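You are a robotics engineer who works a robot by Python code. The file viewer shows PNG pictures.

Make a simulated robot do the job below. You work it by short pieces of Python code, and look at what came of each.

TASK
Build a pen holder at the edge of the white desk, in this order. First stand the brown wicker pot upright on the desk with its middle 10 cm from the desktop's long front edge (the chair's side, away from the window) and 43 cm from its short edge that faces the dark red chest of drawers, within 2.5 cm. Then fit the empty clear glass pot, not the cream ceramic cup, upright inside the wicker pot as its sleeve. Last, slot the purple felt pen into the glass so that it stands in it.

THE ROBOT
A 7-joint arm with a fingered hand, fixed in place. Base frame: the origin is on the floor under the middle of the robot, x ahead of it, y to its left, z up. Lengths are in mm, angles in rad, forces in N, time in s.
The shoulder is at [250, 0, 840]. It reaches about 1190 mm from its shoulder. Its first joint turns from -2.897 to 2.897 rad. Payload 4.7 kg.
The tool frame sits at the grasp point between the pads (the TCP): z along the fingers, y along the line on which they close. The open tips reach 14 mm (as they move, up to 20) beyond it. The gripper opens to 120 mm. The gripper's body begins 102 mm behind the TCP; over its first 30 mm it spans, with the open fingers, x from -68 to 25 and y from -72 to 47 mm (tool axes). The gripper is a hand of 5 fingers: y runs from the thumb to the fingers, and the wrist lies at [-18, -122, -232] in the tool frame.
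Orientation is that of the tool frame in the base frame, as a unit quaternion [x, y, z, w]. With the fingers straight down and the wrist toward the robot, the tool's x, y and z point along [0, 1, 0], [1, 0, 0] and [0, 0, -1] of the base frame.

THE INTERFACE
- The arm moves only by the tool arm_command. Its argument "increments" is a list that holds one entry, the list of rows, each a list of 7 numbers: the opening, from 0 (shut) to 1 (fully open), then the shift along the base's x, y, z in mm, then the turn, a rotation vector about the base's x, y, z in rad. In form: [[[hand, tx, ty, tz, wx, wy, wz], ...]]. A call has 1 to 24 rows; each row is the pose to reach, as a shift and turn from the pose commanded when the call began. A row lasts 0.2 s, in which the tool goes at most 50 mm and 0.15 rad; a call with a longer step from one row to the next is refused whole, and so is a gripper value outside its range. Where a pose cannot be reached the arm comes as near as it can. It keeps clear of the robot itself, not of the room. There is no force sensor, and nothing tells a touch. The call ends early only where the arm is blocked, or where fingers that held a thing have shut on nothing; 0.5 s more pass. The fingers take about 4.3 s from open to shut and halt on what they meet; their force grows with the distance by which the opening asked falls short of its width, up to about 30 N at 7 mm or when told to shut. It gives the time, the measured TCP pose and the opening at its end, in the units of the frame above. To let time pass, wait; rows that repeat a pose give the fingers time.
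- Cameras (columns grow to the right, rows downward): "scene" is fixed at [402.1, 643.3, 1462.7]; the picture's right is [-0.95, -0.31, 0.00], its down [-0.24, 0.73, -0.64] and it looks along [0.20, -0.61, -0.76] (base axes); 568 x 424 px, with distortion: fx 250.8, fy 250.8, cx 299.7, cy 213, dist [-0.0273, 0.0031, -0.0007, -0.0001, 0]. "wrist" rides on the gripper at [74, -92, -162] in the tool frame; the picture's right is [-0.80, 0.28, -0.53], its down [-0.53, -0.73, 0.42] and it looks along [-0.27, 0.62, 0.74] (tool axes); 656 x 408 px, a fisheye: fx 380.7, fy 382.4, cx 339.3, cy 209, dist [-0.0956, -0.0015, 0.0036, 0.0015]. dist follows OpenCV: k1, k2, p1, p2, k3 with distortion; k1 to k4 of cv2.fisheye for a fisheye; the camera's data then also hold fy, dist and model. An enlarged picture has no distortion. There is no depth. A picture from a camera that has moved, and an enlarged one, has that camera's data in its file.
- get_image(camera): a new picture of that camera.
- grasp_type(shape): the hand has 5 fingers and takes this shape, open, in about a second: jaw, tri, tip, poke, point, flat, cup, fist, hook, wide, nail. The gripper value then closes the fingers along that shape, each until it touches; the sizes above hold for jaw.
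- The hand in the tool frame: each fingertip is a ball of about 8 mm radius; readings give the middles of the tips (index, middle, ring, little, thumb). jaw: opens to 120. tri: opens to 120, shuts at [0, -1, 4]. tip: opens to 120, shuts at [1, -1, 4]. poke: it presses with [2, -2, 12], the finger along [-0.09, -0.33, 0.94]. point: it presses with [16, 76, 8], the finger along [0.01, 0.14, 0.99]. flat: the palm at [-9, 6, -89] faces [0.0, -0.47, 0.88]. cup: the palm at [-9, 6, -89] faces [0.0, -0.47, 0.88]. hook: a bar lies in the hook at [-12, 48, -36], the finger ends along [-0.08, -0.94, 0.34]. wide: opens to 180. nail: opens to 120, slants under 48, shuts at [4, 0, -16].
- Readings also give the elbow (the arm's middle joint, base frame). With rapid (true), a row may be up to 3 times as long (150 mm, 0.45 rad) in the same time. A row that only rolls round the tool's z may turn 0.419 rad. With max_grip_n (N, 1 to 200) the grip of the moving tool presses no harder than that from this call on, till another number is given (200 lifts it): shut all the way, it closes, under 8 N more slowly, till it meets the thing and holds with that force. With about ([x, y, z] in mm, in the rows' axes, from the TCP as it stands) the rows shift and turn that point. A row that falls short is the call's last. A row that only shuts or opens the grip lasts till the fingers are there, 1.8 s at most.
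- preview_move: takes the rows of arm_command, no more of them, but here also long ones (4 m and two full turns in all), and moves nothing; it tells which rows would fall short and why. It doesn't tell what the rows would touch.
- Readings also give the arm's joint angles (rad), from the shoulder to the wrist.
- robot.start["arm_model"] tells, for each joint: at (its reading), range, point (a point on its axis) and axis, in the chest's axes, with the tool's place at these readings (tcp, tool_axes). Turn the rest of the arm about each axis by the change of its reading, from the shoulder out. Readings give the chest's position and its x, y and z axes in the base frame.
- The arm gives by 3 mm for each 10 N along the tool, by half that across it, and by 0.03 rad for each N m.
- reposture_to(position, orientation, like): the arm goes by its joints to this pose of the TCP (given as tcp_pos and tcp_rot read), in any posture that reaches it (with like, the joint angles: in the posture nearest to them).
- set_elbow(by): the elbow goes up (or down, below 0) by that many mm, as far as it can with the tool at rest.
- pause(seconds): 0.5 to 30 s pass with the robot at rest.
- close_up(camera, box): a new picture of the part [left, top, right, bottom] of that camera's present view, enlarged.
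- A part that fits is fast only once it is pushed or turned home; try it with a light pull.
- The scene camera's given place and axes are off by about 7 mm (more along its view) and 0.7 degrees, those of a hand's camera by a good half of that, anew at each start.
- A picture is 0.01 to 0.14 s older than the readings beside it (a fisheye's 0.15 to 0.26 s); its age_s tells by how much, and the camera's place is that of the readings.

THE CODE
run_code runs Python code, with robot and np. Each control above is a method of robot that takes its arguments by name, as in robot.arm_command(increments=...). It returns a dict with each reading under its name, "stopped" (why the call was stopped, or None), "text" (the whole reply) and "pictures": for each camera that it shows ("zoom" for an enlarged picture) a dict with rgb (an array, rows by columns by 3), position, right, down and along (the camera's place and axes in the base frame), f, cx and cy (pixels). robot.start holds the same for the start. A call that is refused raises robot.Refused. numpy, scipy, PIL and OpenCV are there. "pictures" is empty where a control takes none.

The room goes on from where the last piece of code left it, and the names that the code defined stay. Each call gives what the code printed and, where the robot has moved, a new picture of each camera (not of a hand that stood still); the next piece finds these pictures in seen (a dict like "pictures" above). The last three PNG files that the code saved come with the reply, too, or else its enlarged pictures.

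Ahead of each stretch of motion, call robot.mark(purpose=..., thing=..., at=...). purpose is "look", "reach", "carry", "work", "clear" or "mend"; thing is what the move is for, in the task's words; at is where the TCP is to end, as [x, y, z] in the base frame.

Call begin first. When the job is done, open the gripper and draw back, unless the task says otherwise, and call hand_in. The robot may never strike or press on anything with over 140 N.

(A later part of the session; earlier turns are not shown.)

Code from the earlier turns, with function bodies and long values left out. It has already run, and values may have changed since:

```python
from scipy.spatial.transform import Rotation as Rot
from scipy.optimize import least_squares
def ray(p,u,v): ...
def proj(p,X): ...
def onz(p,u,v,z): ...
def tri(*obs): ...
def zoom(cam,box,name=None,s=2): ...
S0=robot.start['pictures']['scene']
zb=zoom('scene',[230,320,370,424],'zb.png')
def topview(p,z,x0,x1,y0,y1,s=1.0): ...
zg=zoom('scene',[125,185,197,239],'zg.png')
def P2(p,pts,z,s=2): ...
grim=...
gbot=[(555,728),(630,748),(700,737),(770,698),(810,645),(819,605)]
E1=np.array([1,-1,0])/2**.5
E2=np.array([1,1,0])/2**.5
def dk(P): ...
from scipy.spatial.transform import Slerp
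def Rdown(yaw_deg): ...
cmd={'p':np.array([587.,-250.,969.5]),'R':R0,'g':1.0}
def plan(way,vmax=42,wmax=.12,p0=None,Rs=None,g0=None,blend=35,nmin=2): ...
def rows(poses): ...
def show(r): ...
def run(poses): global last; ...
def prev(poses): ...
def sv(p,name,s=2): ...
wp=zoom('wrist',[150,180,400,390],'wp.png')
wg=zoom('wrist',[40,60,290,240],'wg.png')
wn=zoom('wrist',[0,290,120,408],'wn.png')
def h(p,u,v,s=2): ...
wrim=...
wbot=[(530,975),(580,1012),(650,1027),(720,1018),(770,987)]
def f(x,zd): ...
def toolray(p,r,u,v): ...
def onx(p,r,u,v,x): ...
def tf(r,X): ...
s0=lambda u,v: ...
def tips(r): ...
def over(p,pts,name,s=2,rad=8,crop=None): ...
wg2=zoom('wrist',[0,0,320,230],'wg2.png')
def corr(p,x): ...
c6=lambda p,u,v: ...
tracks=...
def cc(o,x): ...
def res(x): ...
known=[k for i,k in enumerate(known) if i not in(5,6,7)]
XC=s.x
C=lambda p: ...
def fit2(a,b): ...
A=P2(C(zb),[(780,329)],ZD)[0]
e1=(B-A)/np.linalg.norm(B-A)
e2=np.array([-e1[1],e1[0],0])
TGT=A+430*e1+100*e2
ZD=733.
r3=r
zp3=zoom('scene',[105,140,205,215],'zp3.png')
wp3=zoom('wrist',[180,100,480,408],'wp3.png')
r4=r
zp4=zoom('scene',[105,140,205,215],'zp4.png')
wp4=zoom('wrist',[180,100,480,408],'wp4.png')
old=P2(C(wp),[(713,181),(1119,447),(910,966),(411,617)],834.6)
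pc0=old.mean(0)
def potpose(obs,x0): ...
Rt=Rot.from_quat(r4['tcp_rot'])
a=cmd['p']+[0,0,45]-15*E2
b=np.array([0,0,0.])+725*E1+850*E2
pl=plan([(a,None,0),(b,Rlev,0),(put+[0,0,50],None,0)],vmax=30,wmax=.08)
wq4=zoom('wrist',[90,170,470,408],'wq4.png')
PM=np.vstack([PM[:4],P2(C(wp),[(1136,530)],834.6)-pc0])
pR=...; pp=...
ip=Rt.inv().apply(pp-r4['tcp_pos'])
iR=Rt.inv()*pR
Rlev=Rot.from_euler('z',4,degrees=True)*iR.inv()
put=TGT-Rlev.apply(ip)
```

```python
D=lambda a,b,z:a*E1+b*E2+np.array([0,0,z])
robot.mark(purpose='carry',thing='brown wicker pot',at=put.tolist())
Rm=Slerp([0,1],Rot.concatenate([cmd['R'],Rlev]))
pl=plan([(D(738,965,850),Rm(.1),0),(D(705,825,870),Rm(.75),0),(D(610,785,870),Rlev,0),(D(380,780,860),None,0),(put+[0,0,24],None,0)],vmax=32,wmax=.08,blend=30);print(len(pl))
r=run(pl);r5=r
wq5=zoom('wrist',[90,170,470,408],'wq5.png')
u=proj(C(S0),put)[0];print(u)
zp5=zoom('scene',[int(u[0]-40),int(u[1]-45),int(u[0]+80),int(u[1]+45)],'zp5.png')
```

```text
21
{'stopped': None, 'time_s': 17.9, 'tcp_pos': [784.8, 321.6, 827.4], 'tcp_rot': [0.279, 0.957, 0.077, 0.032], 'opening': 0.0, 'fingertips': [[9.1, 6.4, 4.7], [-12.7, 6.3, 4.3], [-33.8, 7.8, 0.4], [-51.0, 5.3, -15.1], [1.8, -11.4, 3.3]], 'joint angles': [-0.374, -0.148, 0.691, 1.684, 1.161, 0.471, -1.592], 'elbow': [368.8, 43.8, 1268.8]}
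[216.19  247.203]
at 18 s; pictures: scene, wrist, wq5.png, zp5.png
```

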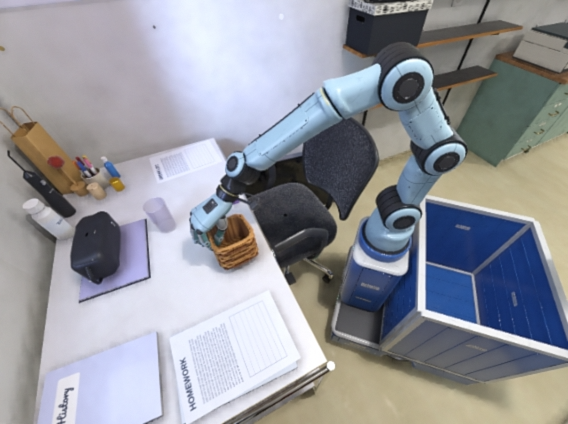

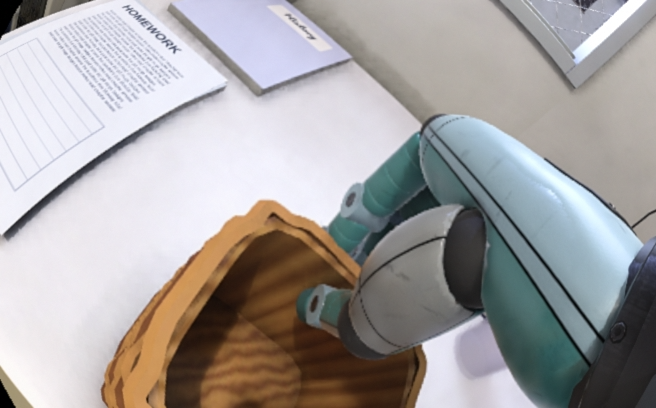

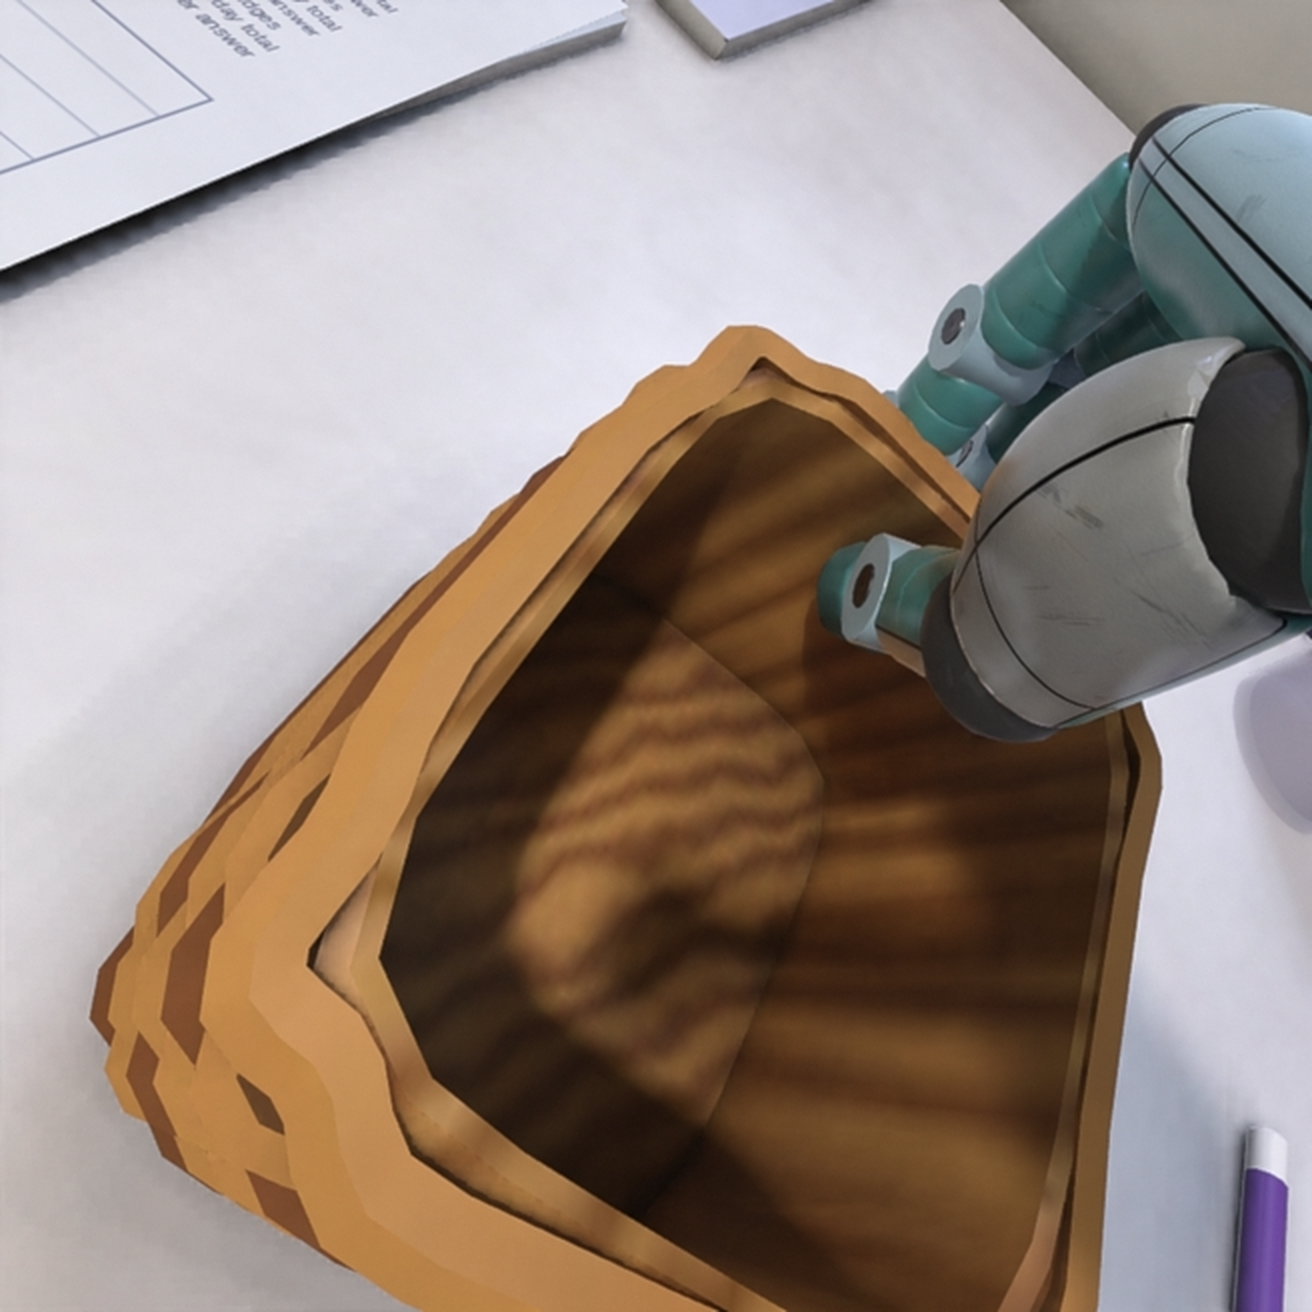

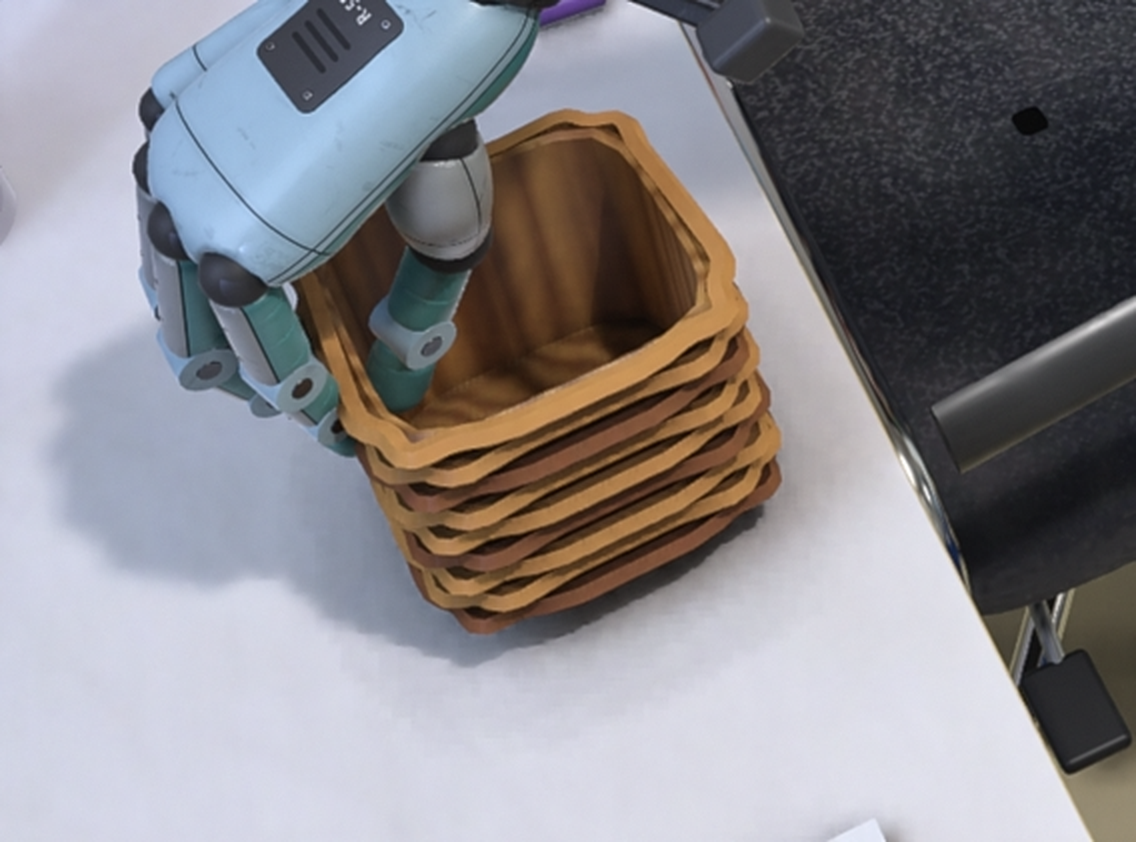

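```python
pp,pR=potpose([(0,h(zp5,413,441)),(2,h(zp5,615,125)),(0,h(wq5,762,356)),(4,h(wq5,1139,765)),(3,h(wq5,308,964))],np.r_[TGT,0,0,0])
print(pp,np.degrees(pR.as_rotvec()),pR.apply([0,0,1]))
over(C(zp5),pR.apply(PM)+pp,'o1.png',rad=2)
Rt=Rot.from_quat(r5['tcp_rot'])
ip=Rt.inv().apply(pp-r5['tcp_pos']);iR=Rt.inv()*pR
print(ip,iR.apply([0,0,1]))
edge=P2(C(zp5),[(1091,840),(975,607),(830,320)],ZD);print((edge-A)@e2,(pp-A)@e1,(pp-A)@e2)
print(np.array(r5['tcp_pos'])-cmd['p'],np.degrees((Rt*cmd['R'].inv()).as_rotvec()))
print('pen tip',tri(*[cc(o,XC) for o in [h(wq5,1267,1133),h(wn,695,85)]]))
we5=zoom('wrist',[0,0,330,408],'we5.png')
```

```text
res [0.755 0.433 0.663 0.377 0.78 ]
[743.01  285.046 744.036] [5.995 3.786 8.464] [ 0.073 -0.099  0.992]
[ 17.038 -66.296  73.121] [-0.133  0.12  -0.984]
[-0.724 -1.35  -1.52 ] 421.9530046581656 107.5242360323049
[ 2.276  1.342 -2.604] [-0.129 -0.039 -0.254]
pen tip (array([942.885, 162.584, 736.648]), [1.4, 1.4])
at 18 s; pictures: o1.png, we5.png
```

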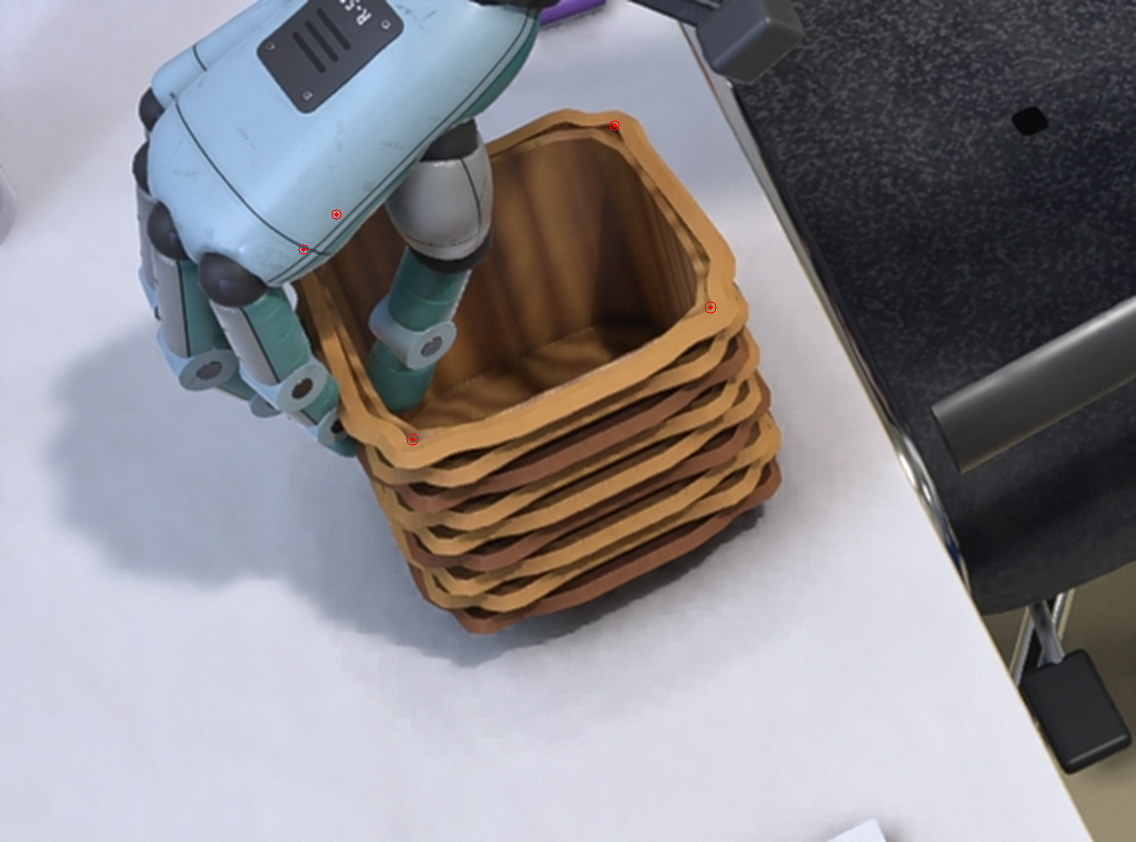

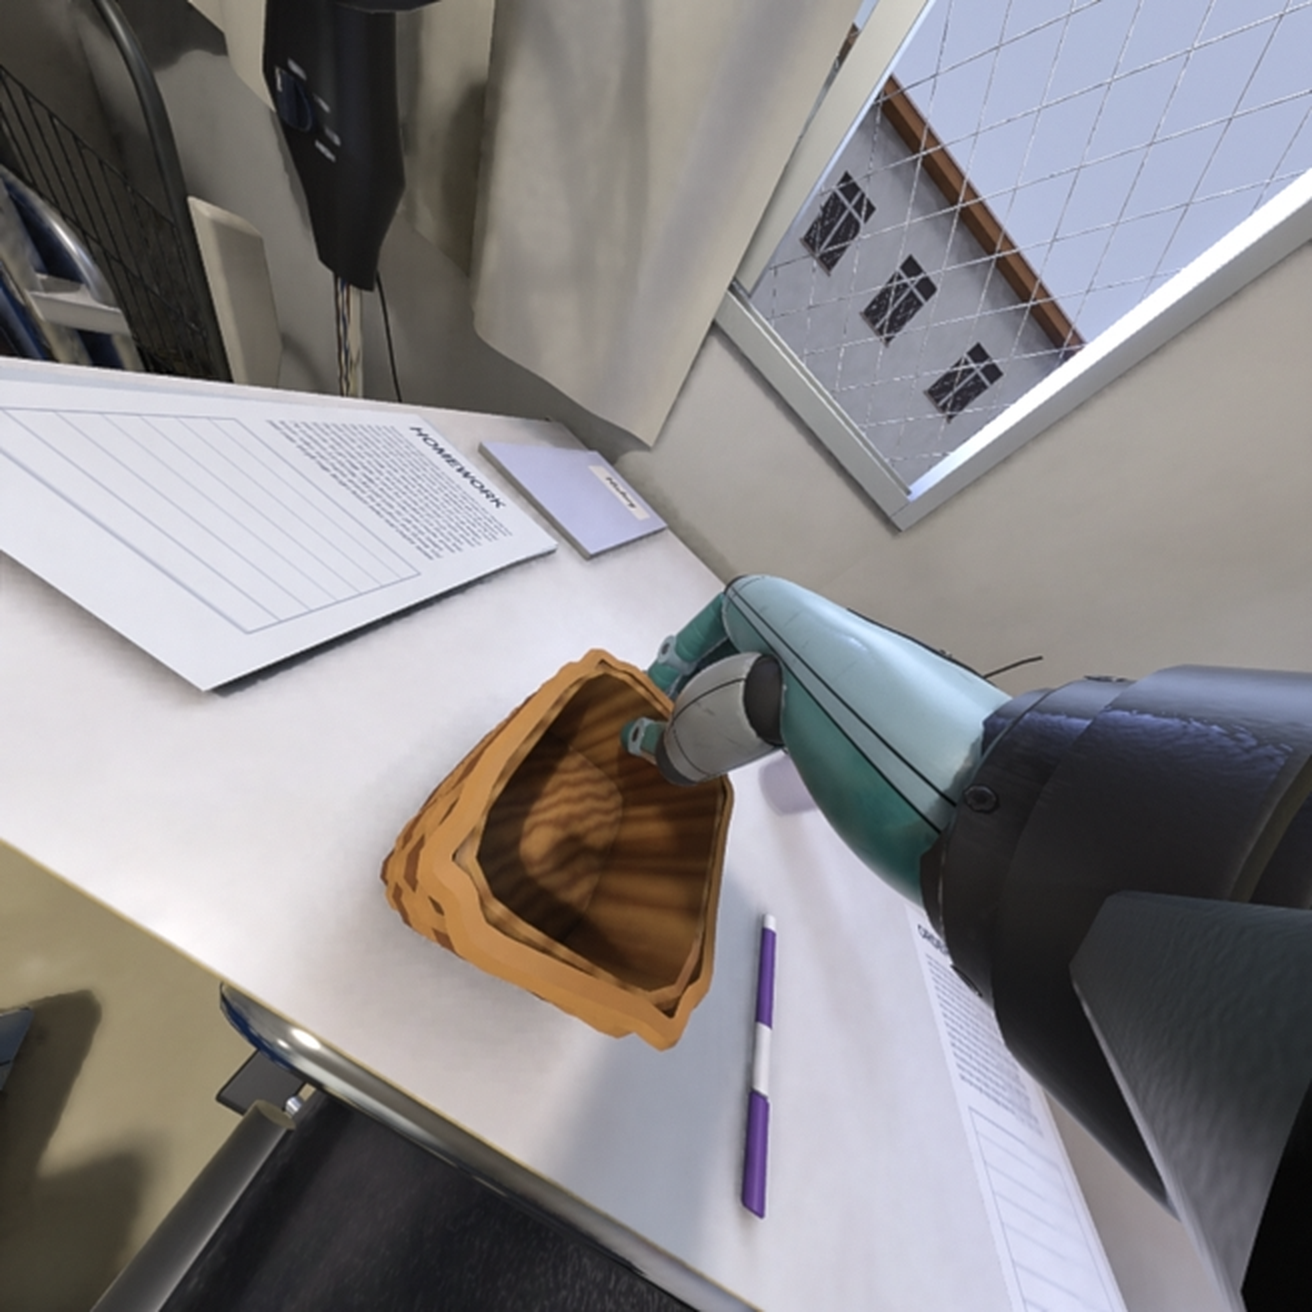

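```python
wf5=zoom('wrist',[0,60,60,200],'wf5.png')
Rlev=Rot.from_euler('z',6,degrees=True)*iR.inv()
off=np.array([2.3,1.3,-2.6])
put=TGT-1*e2+[0,0,-1.5]-Rlev.apply(ip)-off;print(put-cmd['p'])
robot.mark(purpose='carry',thing='brown wicker pot',at=put.tolist())
r=run(plan([(put+[0,0,6],Rlev,0),(put,None,0)],vmax=7,wmax=.05,blend=4));r6=r
wq6=zoom('wrist',[90,170,470,408],'wq6.png')
zp6=zoom('scene',[176,202,296,292],'zp6.png')
```

```text
[ -4.622  -5.021 -13.734]
{'stopped': None, 'time_s': 19.4, 'tcp_pos': [780.0, 317.4, 817.2], 'tcp_rot': [0.294, 0.952, 0.037, 0.082], 'opening': 0.0, 'fingertips': [[9.1, 6.4, 4.7], [-12.3, 5.5, 4.3], [-33.8, 7.8, 0.4], [-51.0, 5.3, -15.1], [1.8, -11.4, 3.3]], 'joint angles': [-0.431, -0.162, 0.668, 1.745, 1.072, 0.311, -1.531], 'elbow': [358.4, 47.3, 1271.8]}
at 19 s; pictures: scene, wrist, wf5.png, wq6.png, zp6.png
```

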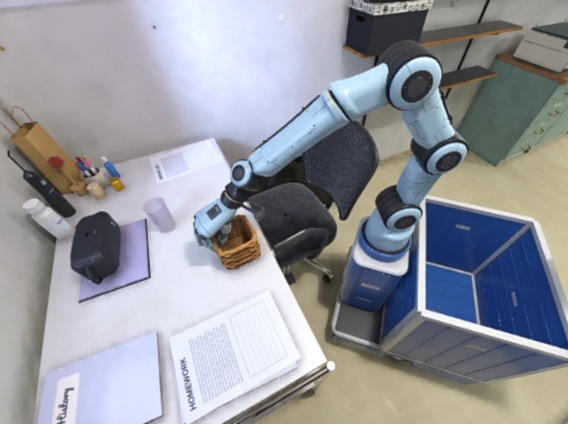

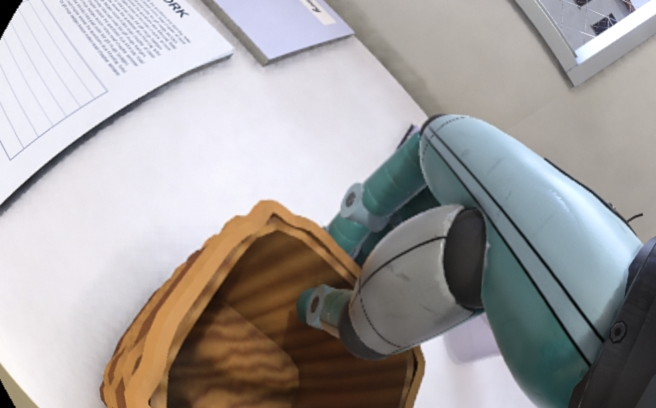

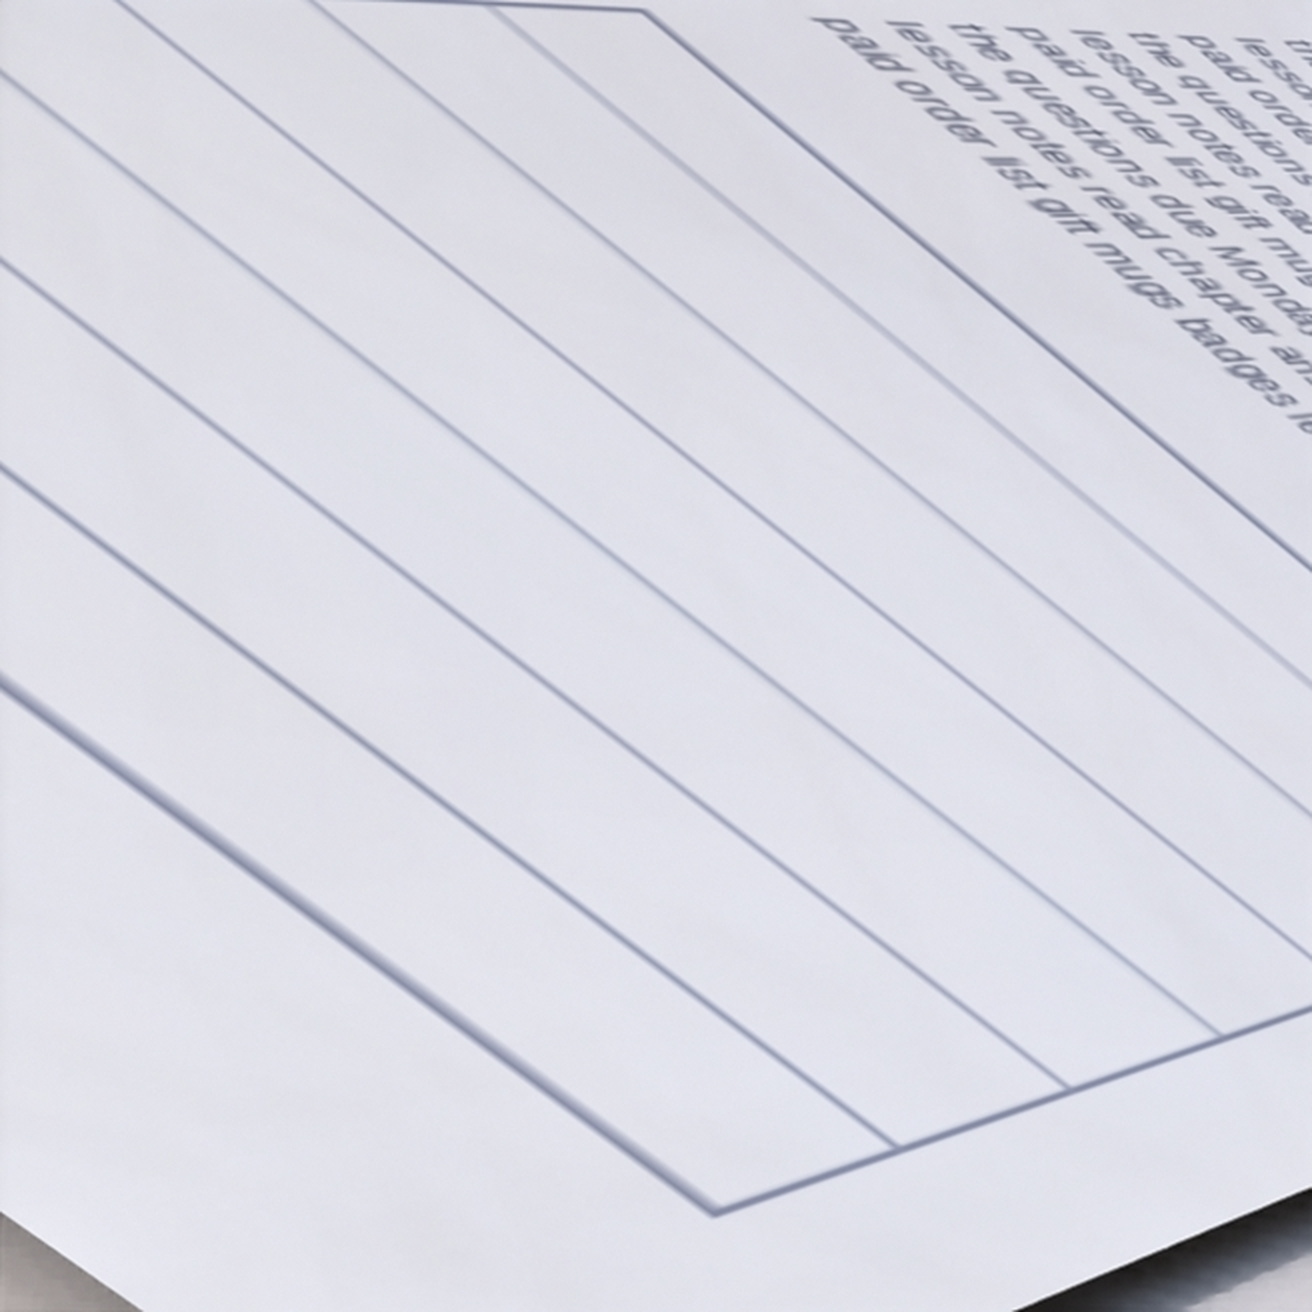

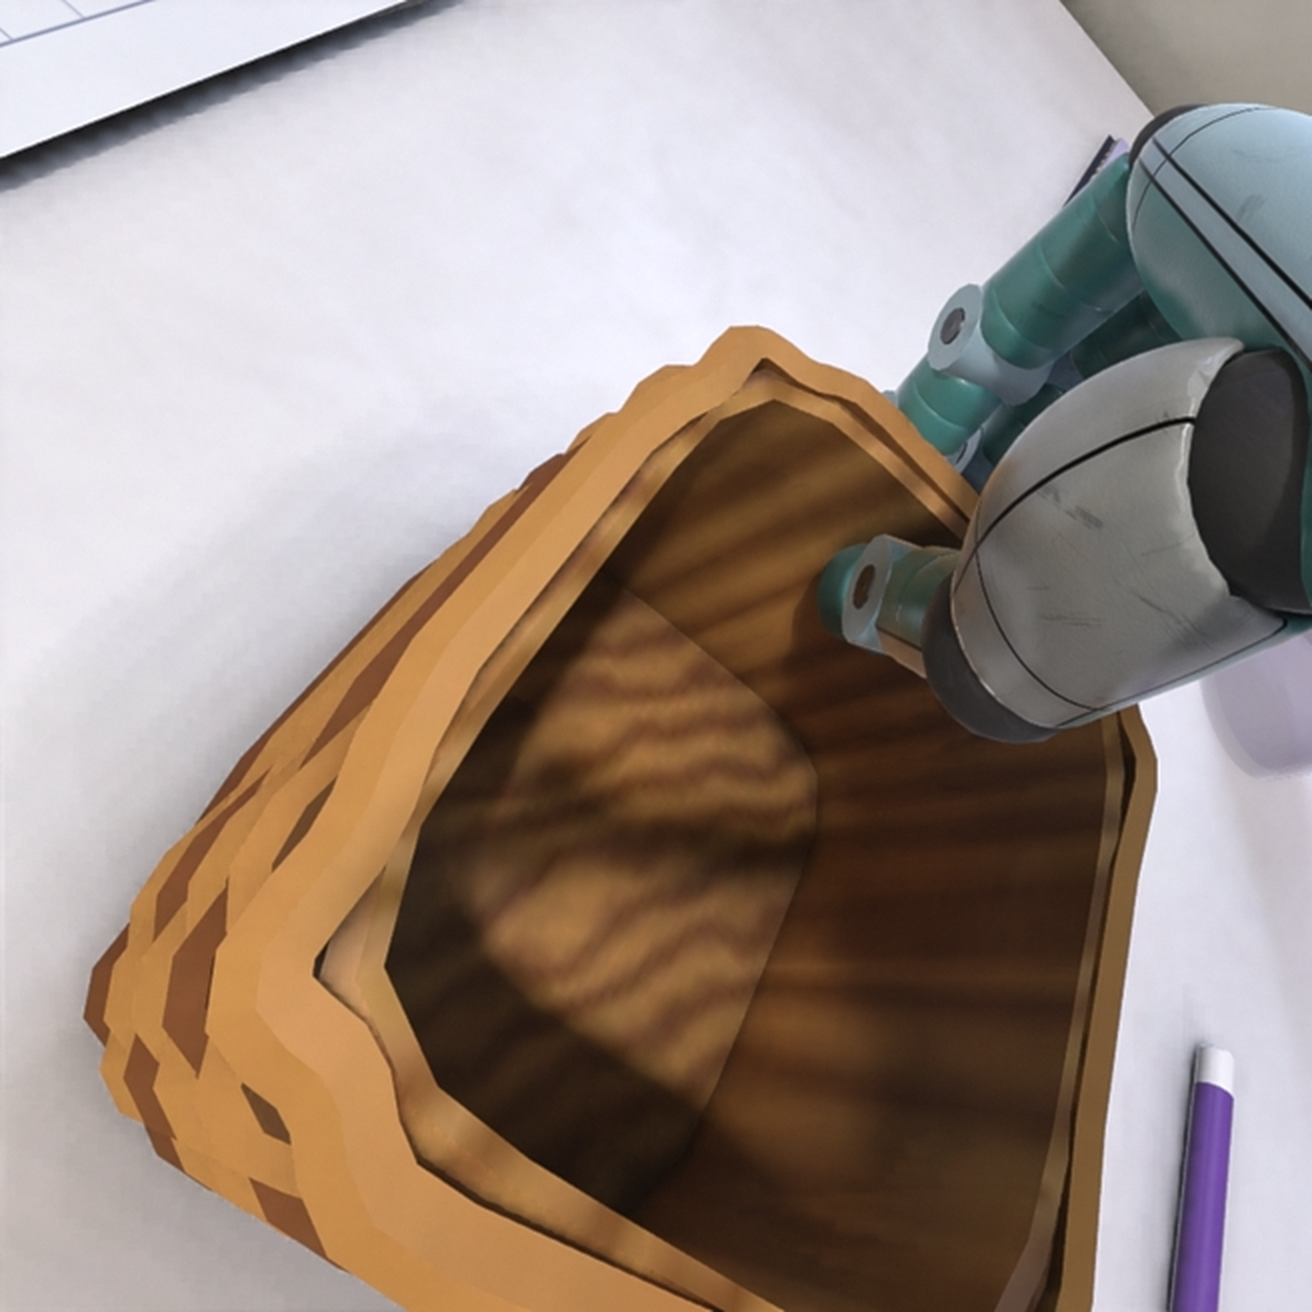

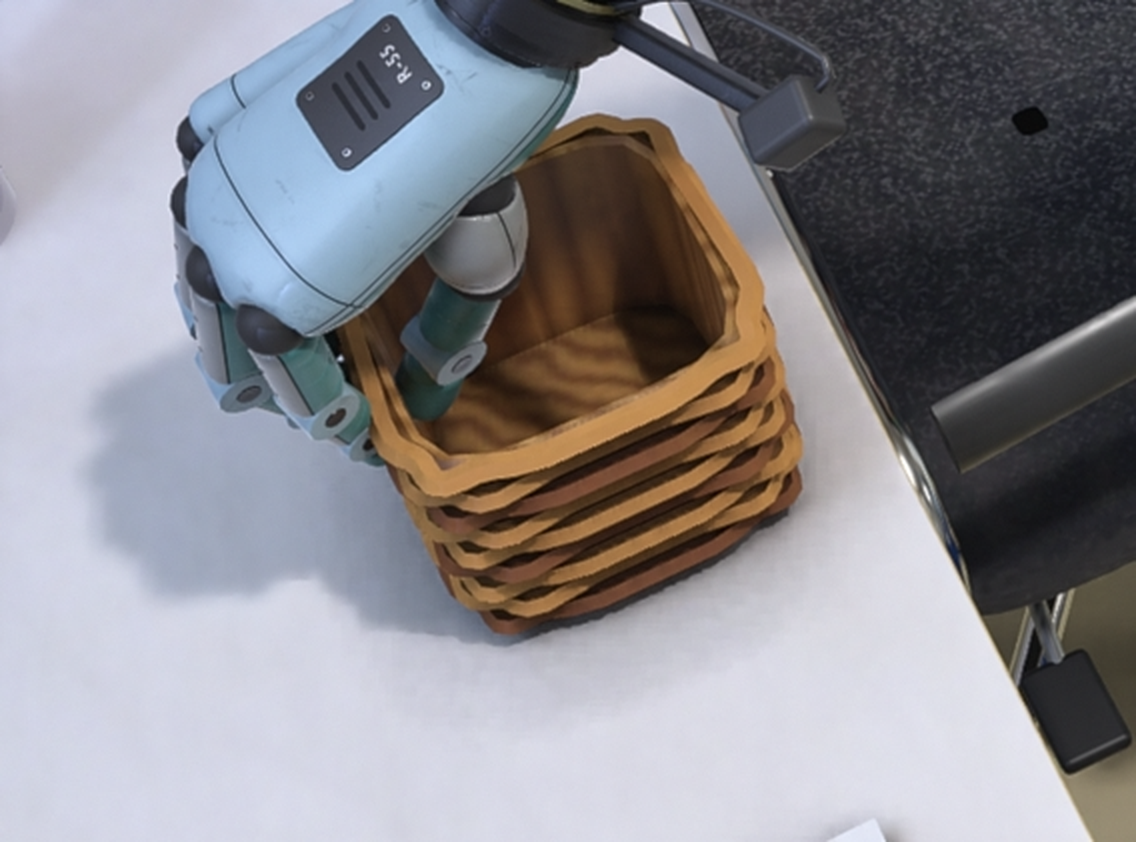

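```python
pp,pR=potpose([(0,h(zp6,443,470)),(2,h(zp6,646,133)),(0,h(wq6,763,358)),(4,h(wq6,1135,765)),(3,h(wq6,315,974))],np.r_[TGT,0,0,0])
print(pp,np.degrees(pR.as_rotvec()),(pp-A)@e1,(pp-A)@e2)
wrim2=[(333,810),(350,765),(420,730),(500,723),(620,737),(740,775),(830,840),(885,920),(870,985),(800,1016),(720,1022),(620,1010),(520,980),(420,925),(355,865)]
def f(x):
    o=[np.linalg.norm(P2(C(p),q,x[3])[:,:2]-x[:2],axis=1)-x[2] for p,q in((zg,grim),(wg,wrim),(wg2,wrim2))]
    o+=[np.linalg.norm(P2(C(p),q,x[5])[:,:2]-x[:2],axis=1)-x[4] for p,q in((zg,gbot),(wg,wbot),(wg2,[(620,1245),(680,1275),(740,1282),(800,1270),(845,1243)]))]
    return np.concatenate(o)
s=least_squares(f,[1045,260,36,850,34,733]);print(s.x,np.abs(s.fun).max());G=s.x
print('56 IP',tf(r3,tri(*[cc(o,XC) for o in(h(zp3,492,464),h(wp3,548,1010))])))
print('56 DIP',tf(r3,tri(*[cc(o,XC) for o in(h(zp3,225,572),h(wp3,699,407))])))
print('56 PIP',tf(r3,tri(*[cc(o,XC) for o in(h(zp3,152,520),h(wp3,800,284))])))
```

```text
res [1.315 0.753 0.825 0.527 1.258]
[742.396 274.873 734.032] [0.951 0.011 6.441] 428.75440431261256 99.93505258386877
[1046.582  258.204   35.79   852.859   33.299  732.244] 2.317535744824916
56 IP (array([  8.829, -49.871, -20.032]), [1.2, 1.2])
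56 DIP (array([ 15.035,  43.486, -10.516]), [0.1, 0.1])
56 PIP (array([ 17.615,  49.012, -39.792]), [0.1, 0.1])
at 19 s; pictures: none, as the robot has not moved
```

```python
robot.mark(purpose='clear',thing='brown wicker pot',at=(cmd['p']+[0,0,65]).tolist())
r=run([(cmd['p'],cmd['R'],.19)])
Rg=Rdown(8);gg=np.array([G[0],G[1],843.])+Rg.apply([3,0,0])
robot.mark(purpose='reach',thing='clear glass pot',at=gg.tolist())
hv=gg+[-8,0,62]
pl=plan([(cmd['p']+[0,0,70],None,.3),(cmd['p']+[60,-15,100],Slerp([0,1],Rot.concatenate([cmd['R'],Rg]))(.2),.42),(hv,Rg,.667)],vmax=34,wmax=.12,blend=25);print(len(pl))
r=run(pl)
r=robot.grasp_type(shape='tri');cmd['g']=1.;show(r);r7=r
wq7=zoom('wrist',[150,130,480,408],'wq7.png')
zp7=zoom('scene',[110,150,230,240],'zp7.png')
zp7b=zoom('scene',[176,202,296,292],'zp7b.png')
```

```text
{'stopped': None, 'time_s': 21.0, 'tcp_pos': [780.1, 316.7, 814.8], 'tcp_rot': [0.294, 0.952, 0.036, 0.082], 'opening': 34.4, 'fingertips': [[6.7, 25.3, 5.0], [-12.7, 26.7, 5.5], [-33.2, 26.1, 0.9], [-50.7, 27.4, -14.5], [-0.1, -26.8, 3.0]], 'joint angles': [-0.431, -0.159, 0.67, 1.745, 1.07, 0.311, -1.531], 'elbow': [358.6, 48.1, 1270.9]}
13
{'stopped': None, 'time_s': 24.2, 'tcp_pos': [1038.6, 262.7, 906.0], 'tcp_rot': [0.655, 0.756, 0.001, -0.001], 'opening': 107.1, 'fingertips': [[8.2, 62.3, 5.1], [-13.2, 60.9, 4.5], [-33.4, 61.7, 0.9], [-50.2, 58.2, -18.3], [-0.8, -61.4, 3.6]], 'joint angles': [-0.326, 0.464, 0.145, 1.281, -0.185, 0.62, 0.298], 'elbow': [519.8, 91.3, 1234.1]}
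{'stopped': None, 'time_s': 25.3, 'tcp_pos': [1038.4, 262.8, 906.2], 'tcp_rot': [0.655, 0.756, 0.001, 0.0], 'opening': 118.8, 'fingertips': [[11.3, 66.9, 3.1], [-10.6, 68.9, 5.2], [-30.3, -9.6, -62.0], [-43.7, -11.0, -67.1], [0.0, -68.5, 3.1]], 'joint angles': [-0.326, 0.463, 0.147, 1.283, -0.187, 0.618, 0.3], 'elbow': [518.1, 92.1, 1234.9]}
at 25 s; pictures: scene, wrist, wq7.png, zp7.png, zp7b.png
```

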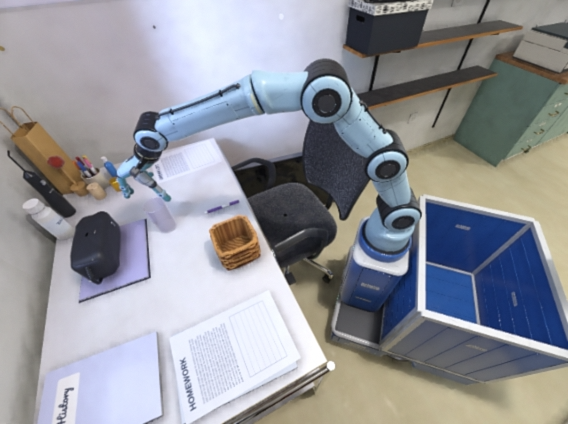

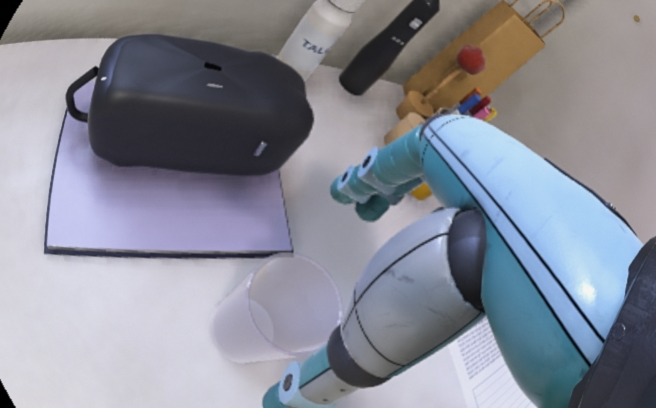

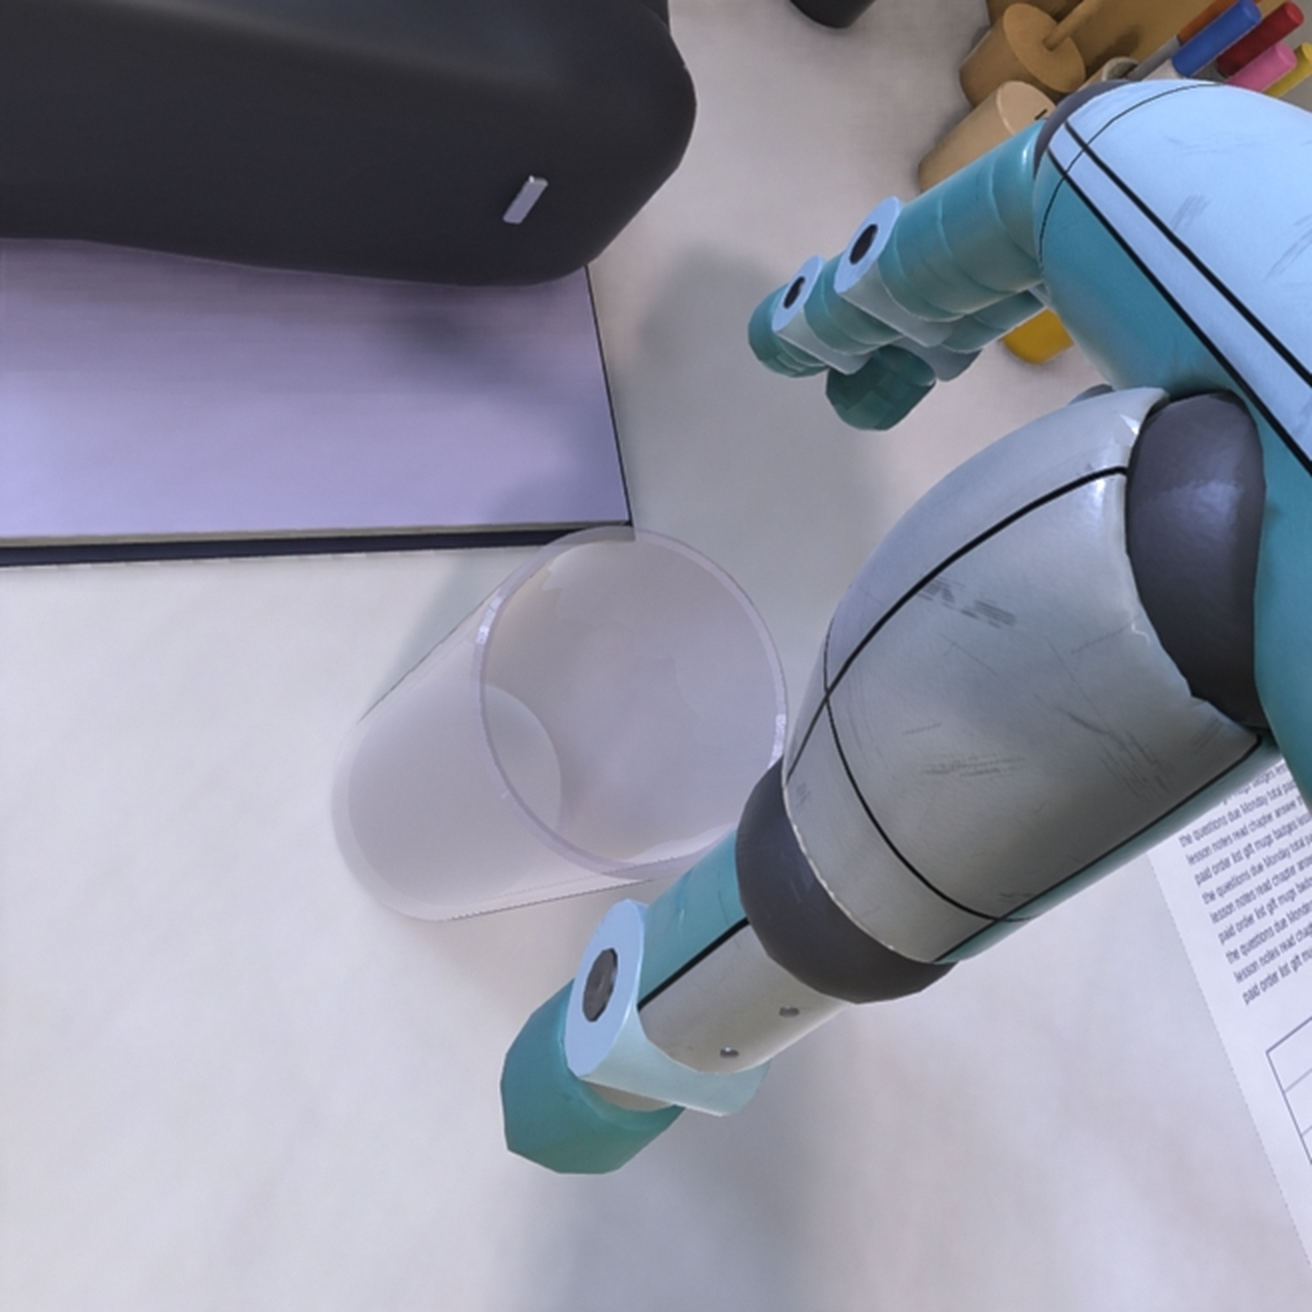

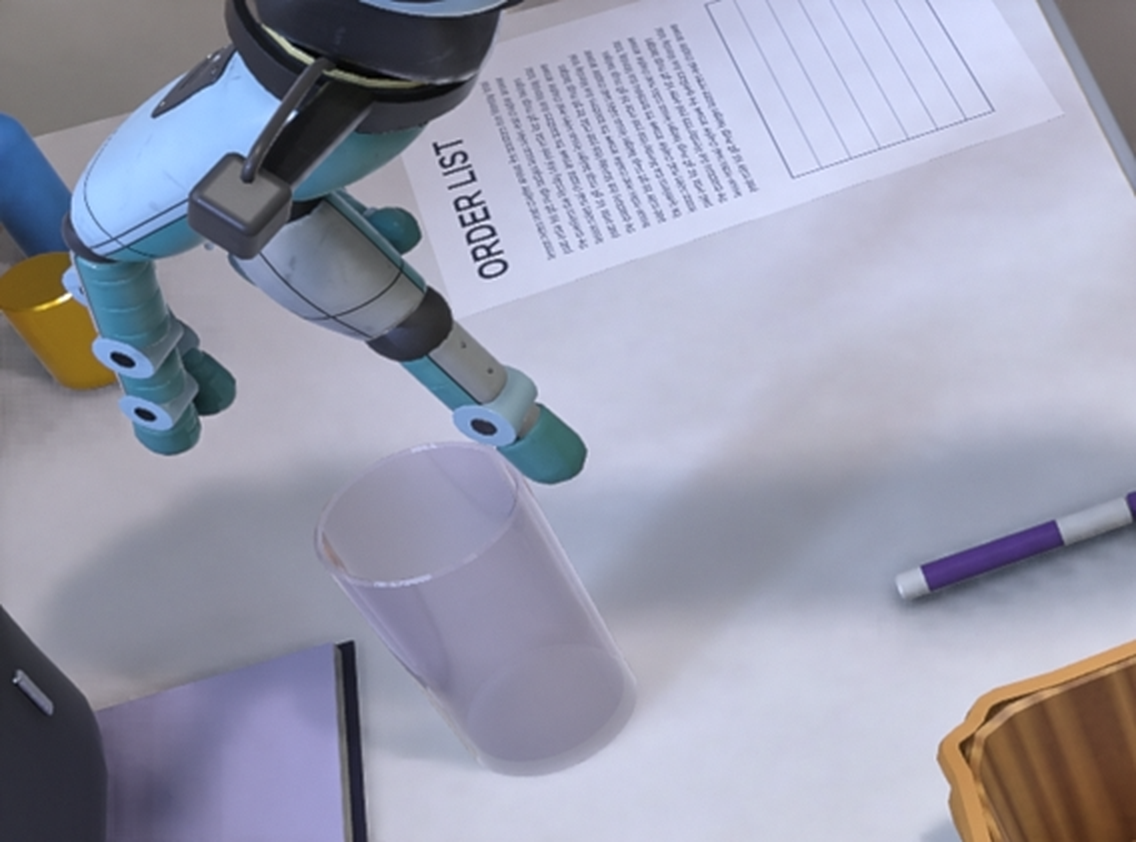

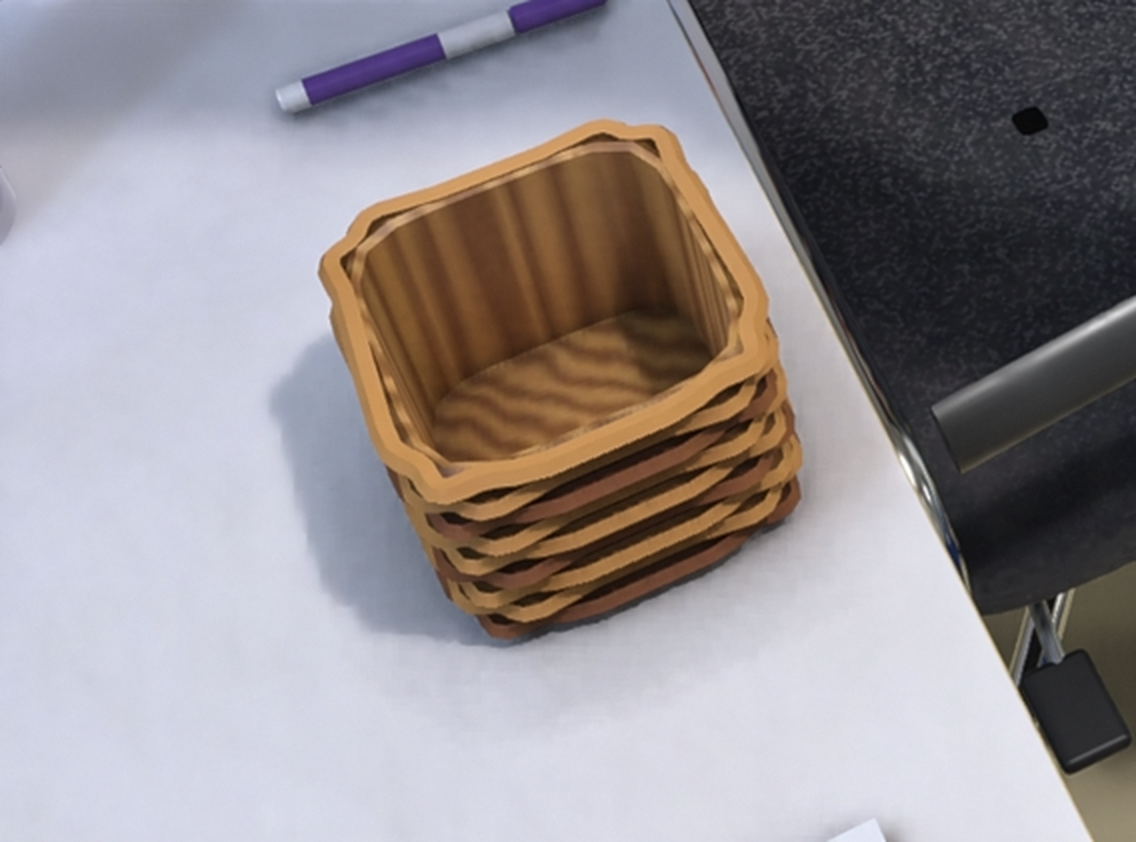

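```python
T7=tips(r7)
known+=[(T7[4],h(zp7,556,456),1.5),(T7[0],h(zp7,168,428),1.5),(T7[1],h(zp7,205,388),1.5),(T7[4],h(wq7,579,1098),1.5),(T7[0],h(wq7,793,331),1.),(T7[1],h(wq7,870,388),1.)]
tracks['tag']+=[h(wq7,538,179),h(zp7,19,676)]
tracks['pentip']+=[h(wq5,1267,1133),h(wq6,1216,1053)]
s=least_squares(res,XC,loss='soft_l1');XC=s.x;print(XC,s.cost)
for k in('nb1','nb2','paper','pentip','band','cap','p1'):
    print(k,tri(*[cc(o,XC) for o in tracks[k]]))
wrim7=[(473,660),(495,595),(550,541),(620,525),(700,550),(760,615),(787,700),(690,868),(620,877),(550,848),(500,790),(477,730)]
def f(x):
    return np.concatenate([np.linalg.norm(P2(C(p),q,x[3])[:,:2]-x[:2],axis=1)-x[2] for p,q in((zg,grim),(wq7,wrim7))])
s=least_squares(f,[1045,260,36,850]);print(s.x,np.abs(s.fun).max());G2=s.x
Q=P2(C(zp7b),[(443,476),(341,263),(655,139)],833.8);th,F=fit2(PM[:3],Q);PC=np.r_[F([0,0])[0],ZD];print(th,PC,F(PM[:3])-Q[:,:2])
A=P2(C(zb),[(780,329)],732.3)[0];print(A,(PC-A)@e1,(PC-A)@e2)
print(np.array(r7['tcp_pos'])-cmd['p'])
```

```text
[ -4.128  -7.819 -19.247   0.1     0.531   0.202   6.504  -0.937  -3.253  -0.25   -0.037  -0.165] 21.999078122404114
nb1 (array([1143.916,  254.178,  736.284]), [0.6, 1.3, 1.2, 0.4])
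nb2 (array([965.742, 454.335, 735.748]), [0.6, 0.8, 0.5])
paper (array([1036.832, -146.378,  734.196]), [0.2, 0.4, 0.3])
pentip (array([941.67 , 162.777, 739.657]), [0.5, 1.0, 1.2, 2.3, 0.7])
band (array([893.244, 114.351, 741.516]), [1.5, 0.6, 1.4])
cap (array([871.553,  92.173, 740.694]), [0.8, 0.2, 0.8])
p1 (array([1166.771,  193.044,  835.872]), [0.0, 0.0])
[1044.876  259.337   35.644  854.303] 0.6176235672404218
5.3806284038224454 [739.688 275.624 733.   ] [[-1.236  0.42 ]
 [ 0.811 -1.487]
 [ 0.426  1.067]]
[369.755 509.923 732.3  ] 426.72212253916405 98.26256827105635
[0.235 1.625 1.2  ]
at 25 s; pictures: none, as the robot has not moved
```

```python
gg=np.array([1045.3,259.,842.])-[0.3,1.4,0]
robot.mark(purpose='reach',thing='clear glass pot',at=gg.tolist())
r=run(plan([(gg+[0,0,35],None,.9),(gg,None,.8)],vmax=22,blend=12))
extra={'max_grip_n':16}
r=run([(cmd['p'],cmd['R'],.45)]);r8=r;extra={}
wq8=zoom('wrist',[150,130,480,408],'wq8.png')
zp8=zoom('scene',[110,150,230,240],'zp8.png')
```

```text
{'stopped': None, 'time_s': 26.9, 'tcp_pos': [1045.9, 259.8, 842.1], 'tcp_rot': [0.653, 0.757, 0.001, -0.001], 'opening': 96.6, 'fingertips': [[10.0, 55.4, 5.2], [-11.0, 56.5, 4.3], [-29.8, -8.1, -64.6], [-42.7, -9.9, -74.4], [-0.3, -57.2, 4.3]], 'joint angles': [-0.319, 0.489, 0.199, 1.314, -0.213, 0.508, 0.328], 'elbow': [537.2, 94.3, 1219.2]}
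{'stopped': None, 'time_s': 28.8, 'tcp_pos': [1046.3, 258.5, 842.0], 'tcp_rot': [0.655, 0.756, 0.0, -0.001], 'opening': 60.6, 'fingertips': [[11.4, 36.7, 5.3], [-9.7, 36.1, 3.6], [-28.9, -7.7, -74.6], [-42.6, -9.0, -80.9], [0.3, -44.3, 3.5]], 'joint angles': [-0.318, 0.489, 0.199, 1.316, -0.215, 0.506, 0.33], 'elbow': [536.9, 97.6, 1214.6]}
at 29 s; pictures: scene, wrist, wq8.png, zp8.png
```

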